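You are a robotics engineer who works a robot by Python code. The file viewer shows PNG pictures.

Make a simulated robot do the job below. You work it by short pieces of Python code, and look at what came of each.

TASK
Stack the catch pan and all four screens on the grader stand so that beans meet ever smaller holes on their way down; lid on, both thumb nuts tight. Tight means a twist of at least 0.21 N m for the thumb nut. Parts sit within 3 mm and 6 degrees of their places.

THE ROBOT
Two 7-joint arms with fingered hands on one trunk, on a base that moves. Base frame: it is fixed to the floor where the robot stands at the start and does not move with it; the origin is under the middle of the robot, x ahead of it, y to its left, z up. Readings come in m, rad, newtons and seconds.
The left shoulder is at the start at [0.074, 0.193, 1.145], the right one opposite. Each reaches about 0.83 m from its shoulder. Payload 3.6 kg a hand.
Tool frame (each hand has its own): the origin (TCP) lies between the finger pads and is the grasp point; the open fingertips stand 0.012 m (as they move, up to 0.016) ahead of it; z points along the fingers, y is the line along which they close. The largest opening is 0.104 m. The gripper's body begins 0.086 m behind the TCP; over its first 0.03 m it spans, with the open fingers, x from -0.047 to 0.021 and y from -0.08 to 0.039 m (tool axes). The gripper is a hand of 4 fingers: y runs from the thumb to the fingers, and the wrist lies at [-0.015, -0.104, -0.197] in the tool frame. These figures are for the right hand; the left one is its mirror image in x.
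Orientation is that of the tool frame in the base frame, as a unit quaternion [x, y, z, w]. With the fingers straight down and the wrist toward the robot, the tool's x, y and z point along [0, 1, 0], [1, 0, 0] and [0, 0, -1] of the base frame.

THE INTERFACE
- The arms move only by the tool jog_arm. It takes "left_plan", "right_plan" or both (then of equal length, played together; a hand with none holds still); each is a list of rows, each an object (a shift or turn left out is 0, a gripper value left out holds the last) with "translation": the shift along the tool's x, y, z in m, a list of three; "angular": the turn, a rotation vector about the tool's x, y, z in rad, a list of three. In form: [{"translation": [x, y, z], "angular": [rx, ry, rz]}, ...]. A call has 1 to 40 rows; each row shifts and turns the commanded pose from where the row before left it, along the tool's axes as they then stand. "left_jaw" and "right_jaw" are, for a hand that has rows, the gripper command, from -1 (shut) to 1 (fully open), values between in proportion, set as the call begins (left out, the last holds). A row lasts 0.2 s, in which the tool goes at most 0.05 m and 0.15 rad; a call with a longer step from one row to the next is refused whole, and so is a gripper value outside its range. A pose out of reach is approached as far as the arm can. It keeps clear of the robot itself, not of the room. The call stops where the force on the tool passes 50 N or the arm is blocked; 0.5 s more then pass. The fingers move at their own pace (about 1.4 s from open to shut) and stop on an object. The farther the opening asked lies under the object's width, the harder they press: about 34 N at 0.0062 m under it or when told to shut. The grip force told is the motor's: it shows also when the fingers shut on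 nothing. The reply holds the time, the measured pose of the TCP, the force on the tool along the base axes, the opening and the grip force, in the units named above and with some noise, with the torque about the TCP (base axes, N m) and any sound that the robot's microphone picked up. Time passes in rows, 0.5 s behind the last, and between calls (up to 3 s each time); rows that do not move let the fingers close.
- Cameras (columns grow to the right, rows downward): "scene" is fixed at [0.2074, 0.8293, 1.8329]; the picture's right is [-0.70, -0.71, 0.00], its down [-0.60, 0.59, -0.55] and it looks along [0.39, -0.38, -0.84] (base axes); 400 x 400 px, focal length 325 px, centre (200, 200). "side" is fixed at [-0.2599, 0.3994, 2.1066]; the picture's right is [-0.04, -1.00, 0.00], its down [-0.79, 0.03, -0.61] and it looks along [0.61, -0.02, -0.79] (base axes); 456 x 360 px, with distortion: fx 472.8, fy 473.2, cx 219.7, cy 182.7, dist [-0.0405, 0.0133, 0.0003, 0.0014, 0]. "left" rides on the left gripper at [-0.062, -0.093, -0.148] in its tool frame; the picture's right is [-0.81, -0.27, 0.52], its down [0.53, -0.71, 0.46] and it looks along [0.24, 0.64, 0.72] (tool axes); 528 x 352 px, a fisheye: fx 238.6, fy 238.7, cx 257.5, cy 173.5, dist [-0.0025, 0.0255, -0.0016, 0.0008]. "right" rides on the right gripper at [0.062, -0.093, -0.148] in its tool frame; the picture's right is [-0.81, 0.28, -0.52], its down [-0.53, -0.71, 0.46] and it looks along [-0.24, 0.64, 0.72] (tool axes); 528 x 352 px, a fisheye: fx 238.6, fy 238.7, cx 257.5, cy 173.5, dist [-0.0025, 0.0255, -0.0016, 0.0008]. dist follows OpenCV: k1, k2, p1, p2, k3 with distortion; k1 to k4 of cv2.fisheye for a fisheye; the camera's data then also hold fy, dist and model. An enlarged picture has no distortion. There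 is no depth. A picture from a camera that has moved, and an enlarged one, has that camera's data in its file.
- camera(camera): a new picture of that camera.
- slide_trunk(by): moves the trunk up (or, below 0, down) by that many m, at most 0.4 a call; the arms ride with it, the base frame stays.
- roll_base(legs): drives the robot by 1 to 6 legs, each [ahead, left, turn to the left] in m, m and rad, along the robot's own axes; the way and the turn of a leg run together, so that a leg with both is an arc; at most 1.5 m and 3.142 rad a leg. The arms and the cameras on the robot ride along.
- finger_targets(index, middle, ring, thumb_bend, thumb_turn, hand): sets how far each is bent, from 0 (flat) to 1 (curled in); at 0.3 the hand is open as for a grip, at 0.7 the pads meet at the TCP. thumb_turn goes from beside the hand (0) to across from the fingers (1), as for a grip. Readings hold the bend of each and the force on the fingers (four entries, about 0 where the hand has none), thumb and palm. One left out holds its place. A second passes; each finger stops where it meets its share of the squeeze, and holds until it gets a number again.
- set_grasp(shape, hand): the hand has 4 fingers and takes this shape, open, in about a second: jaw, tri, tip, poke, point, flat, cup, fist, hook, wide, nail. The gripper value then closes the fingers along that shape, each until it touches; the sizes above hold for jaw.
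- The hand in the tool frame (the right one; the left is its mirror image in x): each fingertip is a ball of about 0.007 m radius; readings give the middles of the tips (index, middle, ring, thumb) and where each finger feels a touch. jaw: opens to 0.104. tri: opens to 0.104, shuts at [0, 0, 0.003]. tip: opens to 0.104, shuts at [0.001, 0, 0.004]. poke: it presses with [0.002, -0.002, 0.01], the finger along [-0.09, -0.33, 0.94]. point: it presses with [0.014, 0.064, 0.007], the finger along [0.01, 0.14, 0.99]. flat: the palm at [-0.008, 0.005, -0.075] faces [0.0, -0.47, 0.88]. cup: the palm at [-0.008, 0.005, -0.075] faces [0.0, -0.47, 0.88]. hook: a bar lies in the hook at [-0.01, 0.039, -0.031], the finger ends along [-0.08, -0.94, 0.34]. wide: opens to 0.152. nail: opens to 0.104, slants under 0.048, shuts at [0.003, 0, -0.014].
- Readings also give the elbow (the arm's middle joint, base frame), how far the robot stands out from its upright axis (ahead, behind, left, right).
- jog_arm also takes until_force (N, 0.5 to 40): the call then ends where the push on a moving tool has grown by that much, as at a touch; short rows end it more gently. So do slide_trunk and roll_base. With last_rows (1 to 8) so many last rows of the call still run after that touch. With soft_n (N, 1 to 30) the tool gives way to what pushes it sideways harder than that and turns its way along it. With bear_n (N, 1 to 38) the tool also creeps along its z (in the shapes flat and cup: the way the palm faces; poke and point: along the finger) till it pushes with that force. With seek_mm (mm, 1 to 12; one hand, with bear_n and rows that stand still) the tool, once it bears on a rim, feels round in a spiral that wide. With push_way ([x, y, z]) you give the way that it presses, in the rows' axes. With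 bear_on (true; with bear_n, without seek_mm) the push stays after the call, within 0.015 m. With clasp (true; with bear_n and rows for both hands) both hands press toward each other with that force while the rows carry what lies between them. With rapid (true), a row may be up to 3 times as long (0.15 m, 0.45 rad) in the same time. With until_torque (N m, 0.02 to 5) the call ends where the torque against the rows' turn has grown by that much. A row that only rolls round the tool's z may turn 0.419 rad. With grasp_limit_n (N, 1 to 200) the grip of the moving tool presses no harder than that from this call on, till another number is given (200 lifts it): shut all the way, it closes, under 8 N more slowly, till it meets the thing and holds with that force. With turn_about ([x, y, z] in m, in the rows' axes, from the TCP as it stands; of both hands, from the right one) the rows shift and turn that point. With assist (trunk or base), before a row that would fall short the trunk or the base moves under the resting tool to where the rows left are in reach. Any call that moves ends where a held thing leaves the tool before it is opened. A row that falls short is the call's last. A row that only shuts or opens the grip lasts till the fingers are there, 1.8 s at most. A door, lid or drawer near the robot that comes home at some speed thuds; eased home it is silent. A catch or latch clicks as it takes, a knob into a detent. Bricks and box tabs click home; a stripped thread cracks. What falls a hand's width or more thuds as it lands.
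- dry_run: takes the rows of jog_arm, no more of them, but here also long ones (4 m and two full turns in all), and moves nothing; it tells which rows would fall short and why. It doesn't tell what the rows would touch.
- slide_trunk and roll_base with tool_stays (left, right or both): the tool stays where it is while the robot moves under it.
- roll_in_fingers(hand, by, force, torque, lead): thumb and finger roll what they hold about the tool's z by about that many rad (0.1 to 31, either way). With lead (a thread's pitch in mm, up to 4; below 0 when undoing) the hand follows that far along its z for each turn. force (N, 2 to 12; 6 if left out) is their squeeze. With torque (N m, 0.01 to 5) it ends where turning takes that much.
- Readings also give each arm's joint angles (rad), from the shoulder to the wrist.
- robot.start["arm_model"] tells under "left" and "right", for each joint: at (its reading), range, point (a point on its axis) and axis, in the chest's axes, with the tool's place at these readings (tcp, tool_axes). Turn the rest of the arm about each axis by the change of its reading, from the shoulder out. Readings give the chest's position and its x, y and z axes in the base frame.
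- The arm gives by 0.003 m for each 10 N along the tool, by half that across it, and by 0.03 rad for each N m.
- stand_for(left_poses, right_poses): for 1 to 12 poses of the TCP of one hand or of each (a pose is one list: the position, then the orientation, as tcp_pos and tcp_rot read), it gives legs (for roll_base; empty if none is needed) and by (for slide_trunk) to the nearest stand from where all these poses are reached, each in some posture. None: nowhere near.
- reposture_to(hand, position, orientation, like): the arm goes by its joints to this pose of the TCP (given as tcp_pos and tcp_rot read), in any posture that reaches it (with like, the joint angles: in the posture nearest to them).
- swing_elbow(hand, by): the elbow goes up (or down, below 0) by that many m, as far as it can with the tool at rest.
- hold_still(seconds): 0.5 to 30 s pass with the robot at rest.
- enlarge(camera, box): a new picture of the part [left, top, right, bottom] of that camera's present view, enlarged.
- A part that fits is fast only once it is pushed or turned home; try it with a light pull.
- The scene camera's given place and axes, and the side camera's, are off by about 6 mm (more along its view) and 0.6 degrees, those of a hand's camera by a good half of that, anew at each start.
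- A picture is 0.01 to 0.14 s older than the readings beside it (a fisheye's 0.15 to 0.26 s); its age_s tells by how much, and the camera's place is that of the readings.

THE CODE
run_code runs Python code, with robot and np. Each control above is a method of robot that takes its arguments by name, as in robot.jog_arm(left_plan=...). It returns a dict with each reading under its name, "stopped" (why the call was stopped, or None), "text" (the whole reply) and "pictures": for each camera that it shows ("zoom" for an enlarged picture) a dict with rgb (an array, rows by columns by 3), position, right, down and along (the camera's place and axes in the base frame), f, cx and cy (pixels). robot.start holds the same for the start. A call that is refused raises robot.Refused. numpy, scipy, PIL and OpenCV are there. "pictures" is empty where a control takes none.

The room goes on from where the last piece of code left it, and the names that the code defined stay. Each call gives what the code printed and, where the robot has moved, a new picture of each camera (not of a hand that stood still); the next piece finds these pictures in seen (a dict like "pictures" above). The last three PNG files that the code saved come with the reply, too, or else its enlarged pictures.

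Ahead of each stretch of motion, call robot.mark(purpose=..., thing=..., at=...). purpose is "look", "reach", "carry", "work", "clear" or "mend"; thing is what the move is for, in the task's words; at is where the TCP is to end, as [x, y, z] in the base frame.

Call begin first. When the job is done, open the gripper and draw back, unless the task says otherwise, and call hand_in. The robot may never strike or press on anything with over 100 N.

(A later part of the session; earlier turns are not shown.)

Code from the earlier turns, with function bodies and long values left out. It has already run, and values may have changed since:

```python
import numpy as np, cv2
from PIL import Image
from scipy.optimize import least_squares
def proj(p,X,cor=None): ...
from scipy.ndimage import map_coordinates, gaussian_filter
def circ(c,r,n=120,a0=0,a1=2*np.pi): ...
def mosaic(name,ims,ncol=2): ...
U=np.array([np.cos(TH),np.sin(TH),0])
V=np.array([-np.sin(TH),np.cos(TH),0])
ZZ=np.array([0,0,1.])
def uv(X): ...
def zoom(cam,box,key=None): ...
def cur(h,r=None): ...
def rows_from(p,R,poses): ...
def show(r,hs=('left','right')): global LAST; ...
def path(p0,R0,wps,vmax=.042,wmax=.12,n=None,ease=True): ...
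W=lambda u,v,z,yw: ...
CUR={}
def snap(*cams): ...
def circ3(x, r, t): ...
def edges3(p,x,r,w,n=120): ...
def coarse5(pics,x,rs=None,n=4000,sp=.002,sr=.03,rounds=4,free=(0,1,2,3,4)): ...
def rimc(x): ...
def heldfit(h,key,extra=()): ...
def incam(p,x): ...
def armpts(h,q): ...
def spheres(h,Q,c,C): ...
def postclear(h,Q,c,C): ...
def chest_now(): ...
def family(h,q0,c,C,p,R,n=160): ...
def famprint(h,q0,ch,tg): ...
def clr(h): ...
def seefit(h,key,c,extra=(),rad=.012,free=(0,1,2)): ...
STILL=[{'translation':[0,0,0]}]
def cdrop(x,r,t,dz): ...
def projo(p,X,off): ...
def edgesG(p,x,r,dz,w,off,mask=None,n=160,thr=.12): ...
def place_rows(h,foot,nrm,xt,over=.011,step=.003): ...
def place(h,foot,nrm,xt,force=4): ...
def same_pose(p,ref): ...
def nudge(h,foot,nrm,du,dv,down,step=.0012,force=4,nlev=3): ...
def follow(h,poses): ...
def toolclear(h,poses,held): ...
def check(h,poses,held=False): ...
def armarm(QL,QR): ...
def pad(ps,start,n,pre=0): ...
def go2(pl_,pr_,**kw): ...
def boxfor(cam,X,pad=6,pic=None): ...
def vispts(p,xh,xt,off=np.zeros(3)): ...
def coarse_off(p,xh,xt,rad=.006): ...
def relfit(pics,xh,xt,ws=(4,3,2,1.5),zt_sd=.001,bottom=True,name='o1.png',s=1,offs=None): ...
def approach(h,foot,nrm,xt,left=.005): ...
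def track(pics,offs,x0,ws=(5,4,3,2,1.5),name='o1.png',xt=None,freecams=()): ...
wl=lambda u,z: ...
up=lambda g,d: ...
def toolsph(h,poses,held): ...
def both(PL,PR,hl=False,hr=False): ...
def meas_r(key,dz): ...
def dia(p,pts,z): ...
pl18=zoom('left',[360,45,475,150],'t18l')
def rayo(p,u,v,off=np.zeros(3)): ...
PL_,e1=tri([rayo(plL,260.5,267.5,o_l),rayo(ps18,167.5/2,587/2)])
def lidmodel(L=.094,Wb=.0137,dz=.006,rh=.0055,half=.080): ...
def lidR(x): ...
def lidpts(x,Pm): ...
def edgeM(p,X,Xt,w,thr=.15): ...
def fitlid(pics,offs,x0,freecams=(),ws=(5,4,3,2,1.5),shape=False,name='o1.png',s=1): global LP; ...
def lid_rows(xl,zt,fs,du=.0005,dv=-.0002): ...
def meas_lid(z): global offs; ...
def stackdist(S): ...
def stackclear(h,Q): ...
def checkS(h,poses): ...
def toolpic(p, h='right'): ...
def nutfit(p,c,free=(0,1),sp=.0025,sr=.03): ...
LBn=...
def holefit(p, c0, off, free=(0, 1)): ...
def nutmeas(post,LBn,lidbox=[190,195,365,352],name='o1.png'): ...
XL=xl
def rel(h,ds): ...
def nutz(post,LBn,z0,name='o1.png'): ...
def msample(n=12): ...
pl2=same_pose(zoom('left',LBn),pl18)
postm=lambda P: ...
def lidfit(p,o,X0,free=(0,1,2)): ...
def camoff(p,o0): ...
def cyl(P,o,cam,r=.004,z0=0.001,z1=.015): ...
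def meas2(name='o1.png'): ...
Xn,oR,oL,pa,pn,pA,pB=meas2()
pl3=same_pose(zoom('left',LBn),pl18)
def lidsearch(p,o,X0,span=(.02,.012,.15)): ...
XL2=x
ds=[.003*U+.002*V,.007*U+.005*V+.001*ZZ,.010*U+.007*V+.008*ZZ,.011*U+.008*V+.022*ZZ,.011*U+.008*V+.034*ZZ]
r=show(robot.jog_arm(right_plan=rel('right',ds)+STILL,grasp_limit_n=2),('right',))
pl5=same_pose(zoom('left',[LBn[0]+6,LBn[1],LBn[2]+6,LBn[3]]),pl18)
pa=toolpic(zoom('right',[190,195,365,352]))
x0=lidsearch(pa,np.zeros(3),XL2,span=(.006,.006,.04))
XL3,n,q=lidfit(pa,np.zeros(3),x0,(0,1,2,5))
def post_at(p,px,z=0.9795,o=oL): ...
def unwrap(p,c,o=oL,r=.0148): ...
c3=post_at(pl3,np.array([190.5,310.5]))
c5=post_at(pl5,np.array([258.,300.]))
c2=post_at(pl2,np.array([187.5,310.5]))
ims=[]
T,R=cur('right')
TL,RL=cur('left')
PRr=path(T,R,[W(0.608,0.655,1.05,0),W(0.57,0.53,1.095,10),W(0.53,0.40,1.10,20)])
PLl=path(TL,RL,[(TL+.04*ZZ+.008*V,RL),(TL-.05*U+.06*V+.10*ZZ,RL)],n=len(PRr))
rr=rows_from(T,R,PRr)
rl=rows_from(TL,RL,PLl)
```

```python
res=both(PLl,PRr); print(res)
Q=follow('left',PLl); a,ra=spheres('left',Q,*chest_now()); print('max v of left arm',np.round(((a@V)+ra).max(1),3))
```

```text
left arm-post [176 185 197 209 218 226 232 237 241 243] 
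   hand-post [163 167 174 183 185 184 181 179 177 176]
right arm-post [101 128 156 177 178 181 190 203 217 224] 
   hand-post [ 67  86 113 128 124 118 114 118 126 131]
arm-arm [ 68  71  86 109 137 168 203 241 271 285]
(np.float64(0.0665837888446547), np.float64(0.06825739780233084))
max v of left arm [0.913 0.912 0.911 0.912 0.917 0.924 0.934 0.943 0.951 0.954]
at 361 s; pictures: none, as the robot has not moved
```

```python
robot.mark(purpose='clear',thing='grader stand',at=[float(x) for x in PRr[-1][0]])
r=show(robot.jog_arm(left_plan=rl+STILL,right_plan=rr+STILL,right_jaw=1.0,grasp_limit_n=200))
snap('left','right','scene','side')
cS=XL3[:3]; pts=np.vstack([circ(cS+[0,0,.025],.10,20),circ(cS-[0,0,.16],.12,20)])
ims=[]
for c in ('right','left','scene'):
    try:
        b=boxfor(c,pts,pad=2); ims.append(zoom(c,b,key='fin_'+c)['rgb'])
    except Exception as e: print(c,e)
mosaic('a.png',ims,3)
```

```text
t 364.1 stopped: None base [0.1493 0.5254] 0.35
left uvz [0.7042 0.7813 1.1042] yaw -64.55 tilt [-0.19 -0.26] F [0.8, 0.4, -0.3] M [0.0, 0.0, -0.01] w 0.1444 g 0.1
   q [2.414, 0.97, -1.557, 1.346, 2.117, -1.393, -0.705] elbow [0.41 0.96 1.21] ff [0.0, 0.0, 0.0, 0.1, 0.0, 0.0]
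right uvz [0.5298 0.4011 1.1   ] yaw 19.97 tilt [ 0.18 -0.15] F [-0.9, 0.5, 1.1] M [0.06, 0.01, -0.01] w 0.1034 g 0.0
   q [2.36, 1.031, -1.18, 2.436, -1.583, 1.564, -2.051] elbow [0.4  0.08 1.2 ] ff [0.0, 0.1, 0.1, 0.1, 0.0, 0.1]
  * left joints allow a turn about the tool's z of [0.873, -3.316]
  * right joints allow a turn about the tool's z of [5.411, -0.698]
  * stops so far 1
at 364 s; pictures: scene, right, left, side, a.png
```

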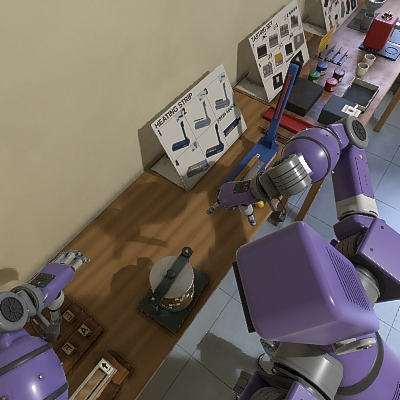

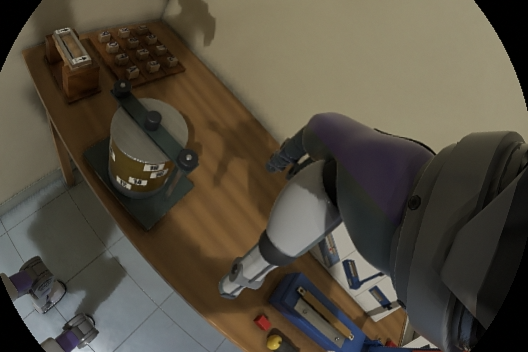

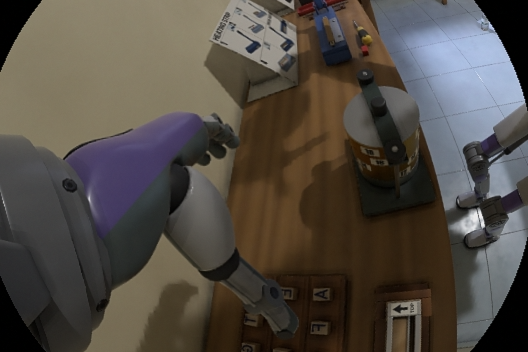

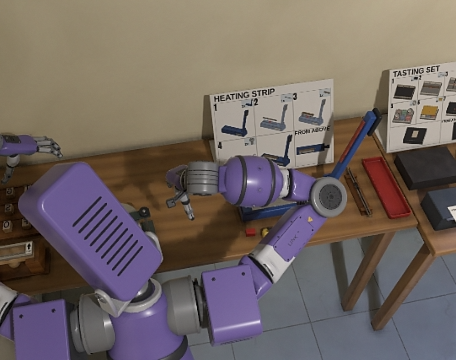

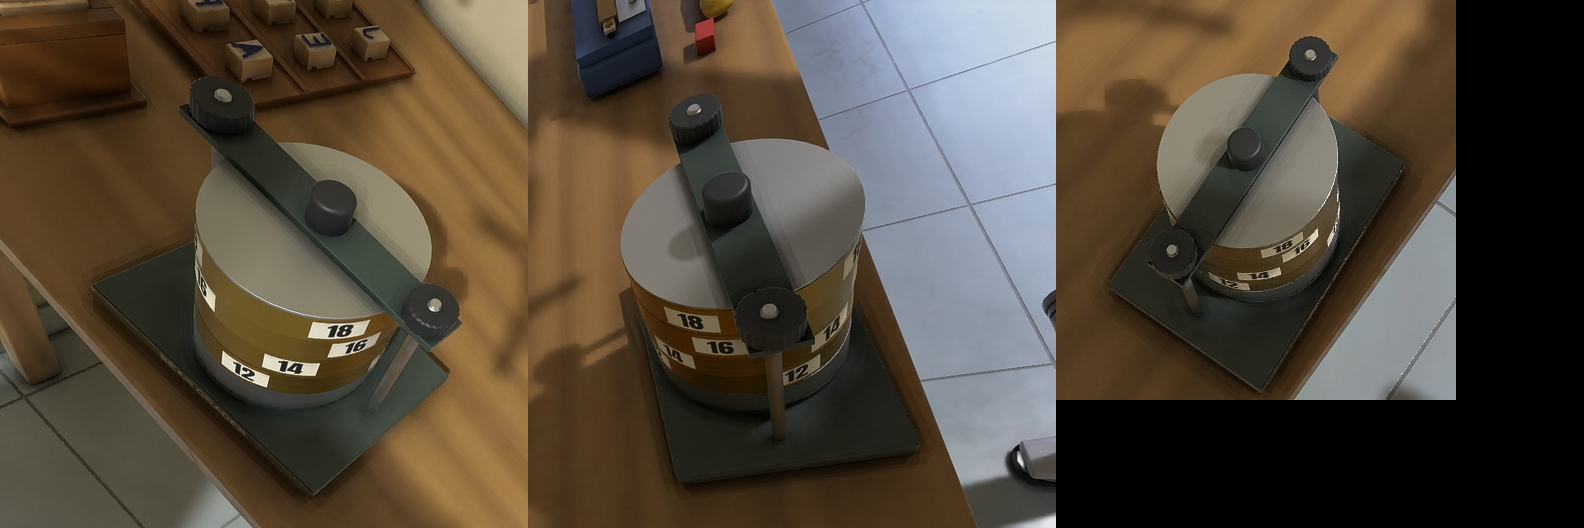

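```python
S0=robot.start['pictures']
up=lambda a:np.array(Image.fromarray(a).resize((a.shape[1]*2,a.shape[0]*2),Image.BICUBIC))
mosaic('a.png',[up(S0['scene']['rgb']),up(CUR['scene']['rgb'])],2)
mosaic('b.png',[S0['side']['rgb'],CUR['side']['rgb']],2)
```

```text
at 364 s; pictures: a.png, b.png
```

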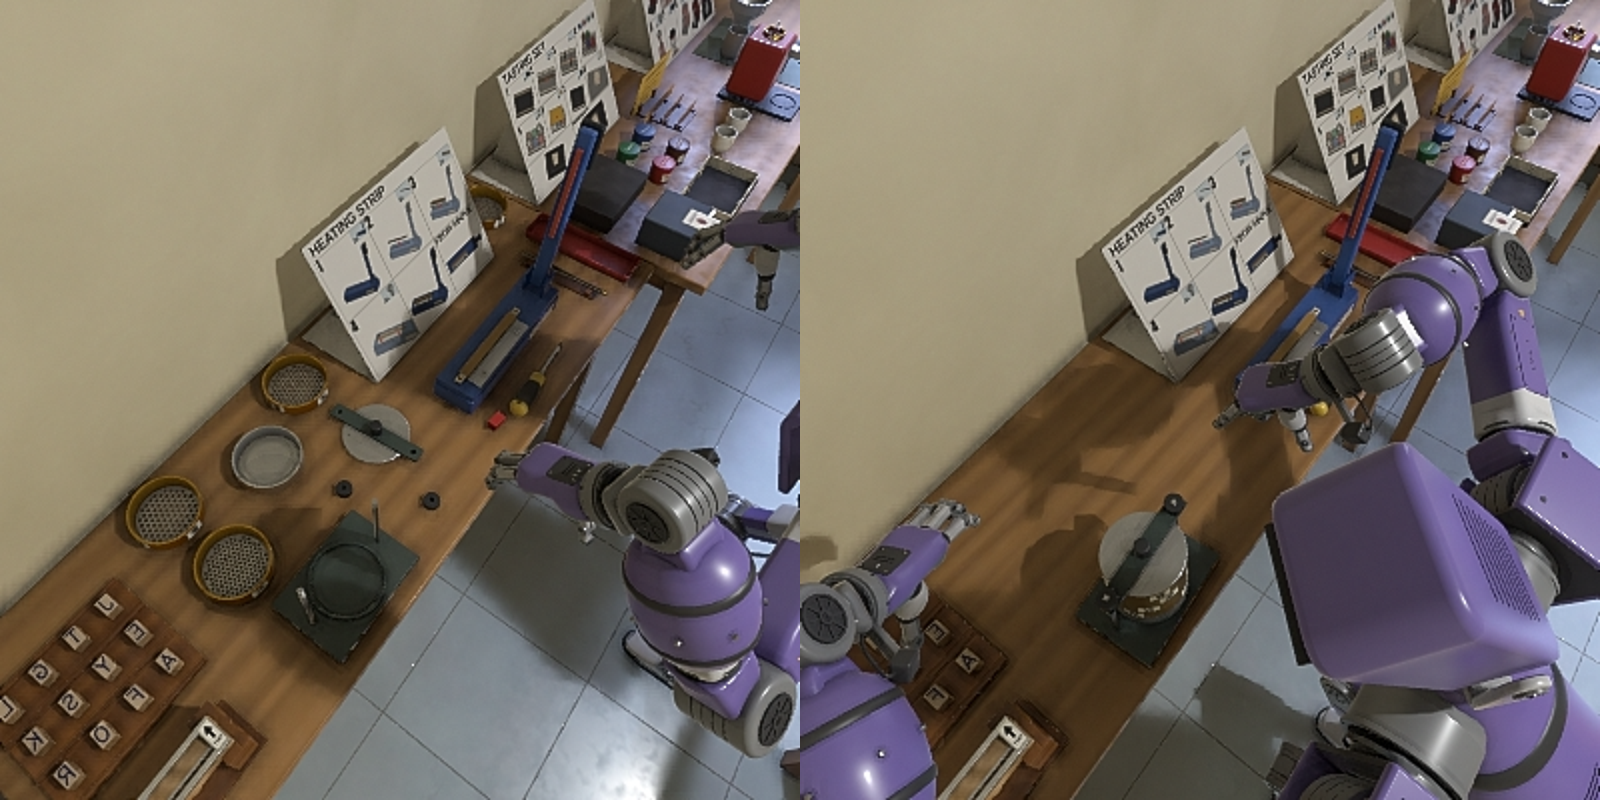

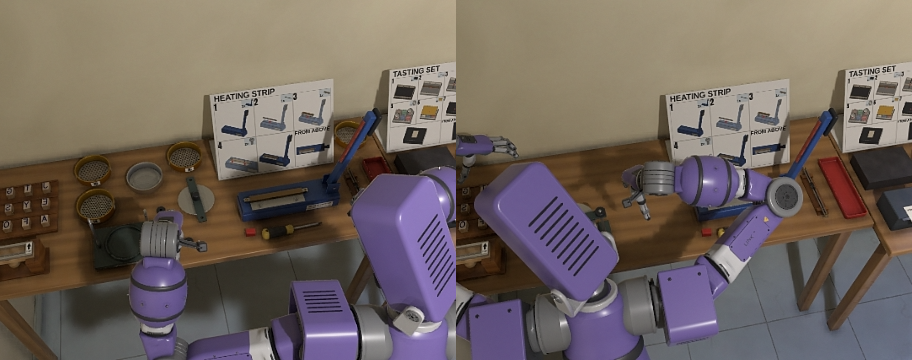

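Request:
hand_in()

```text
Handed in.
```

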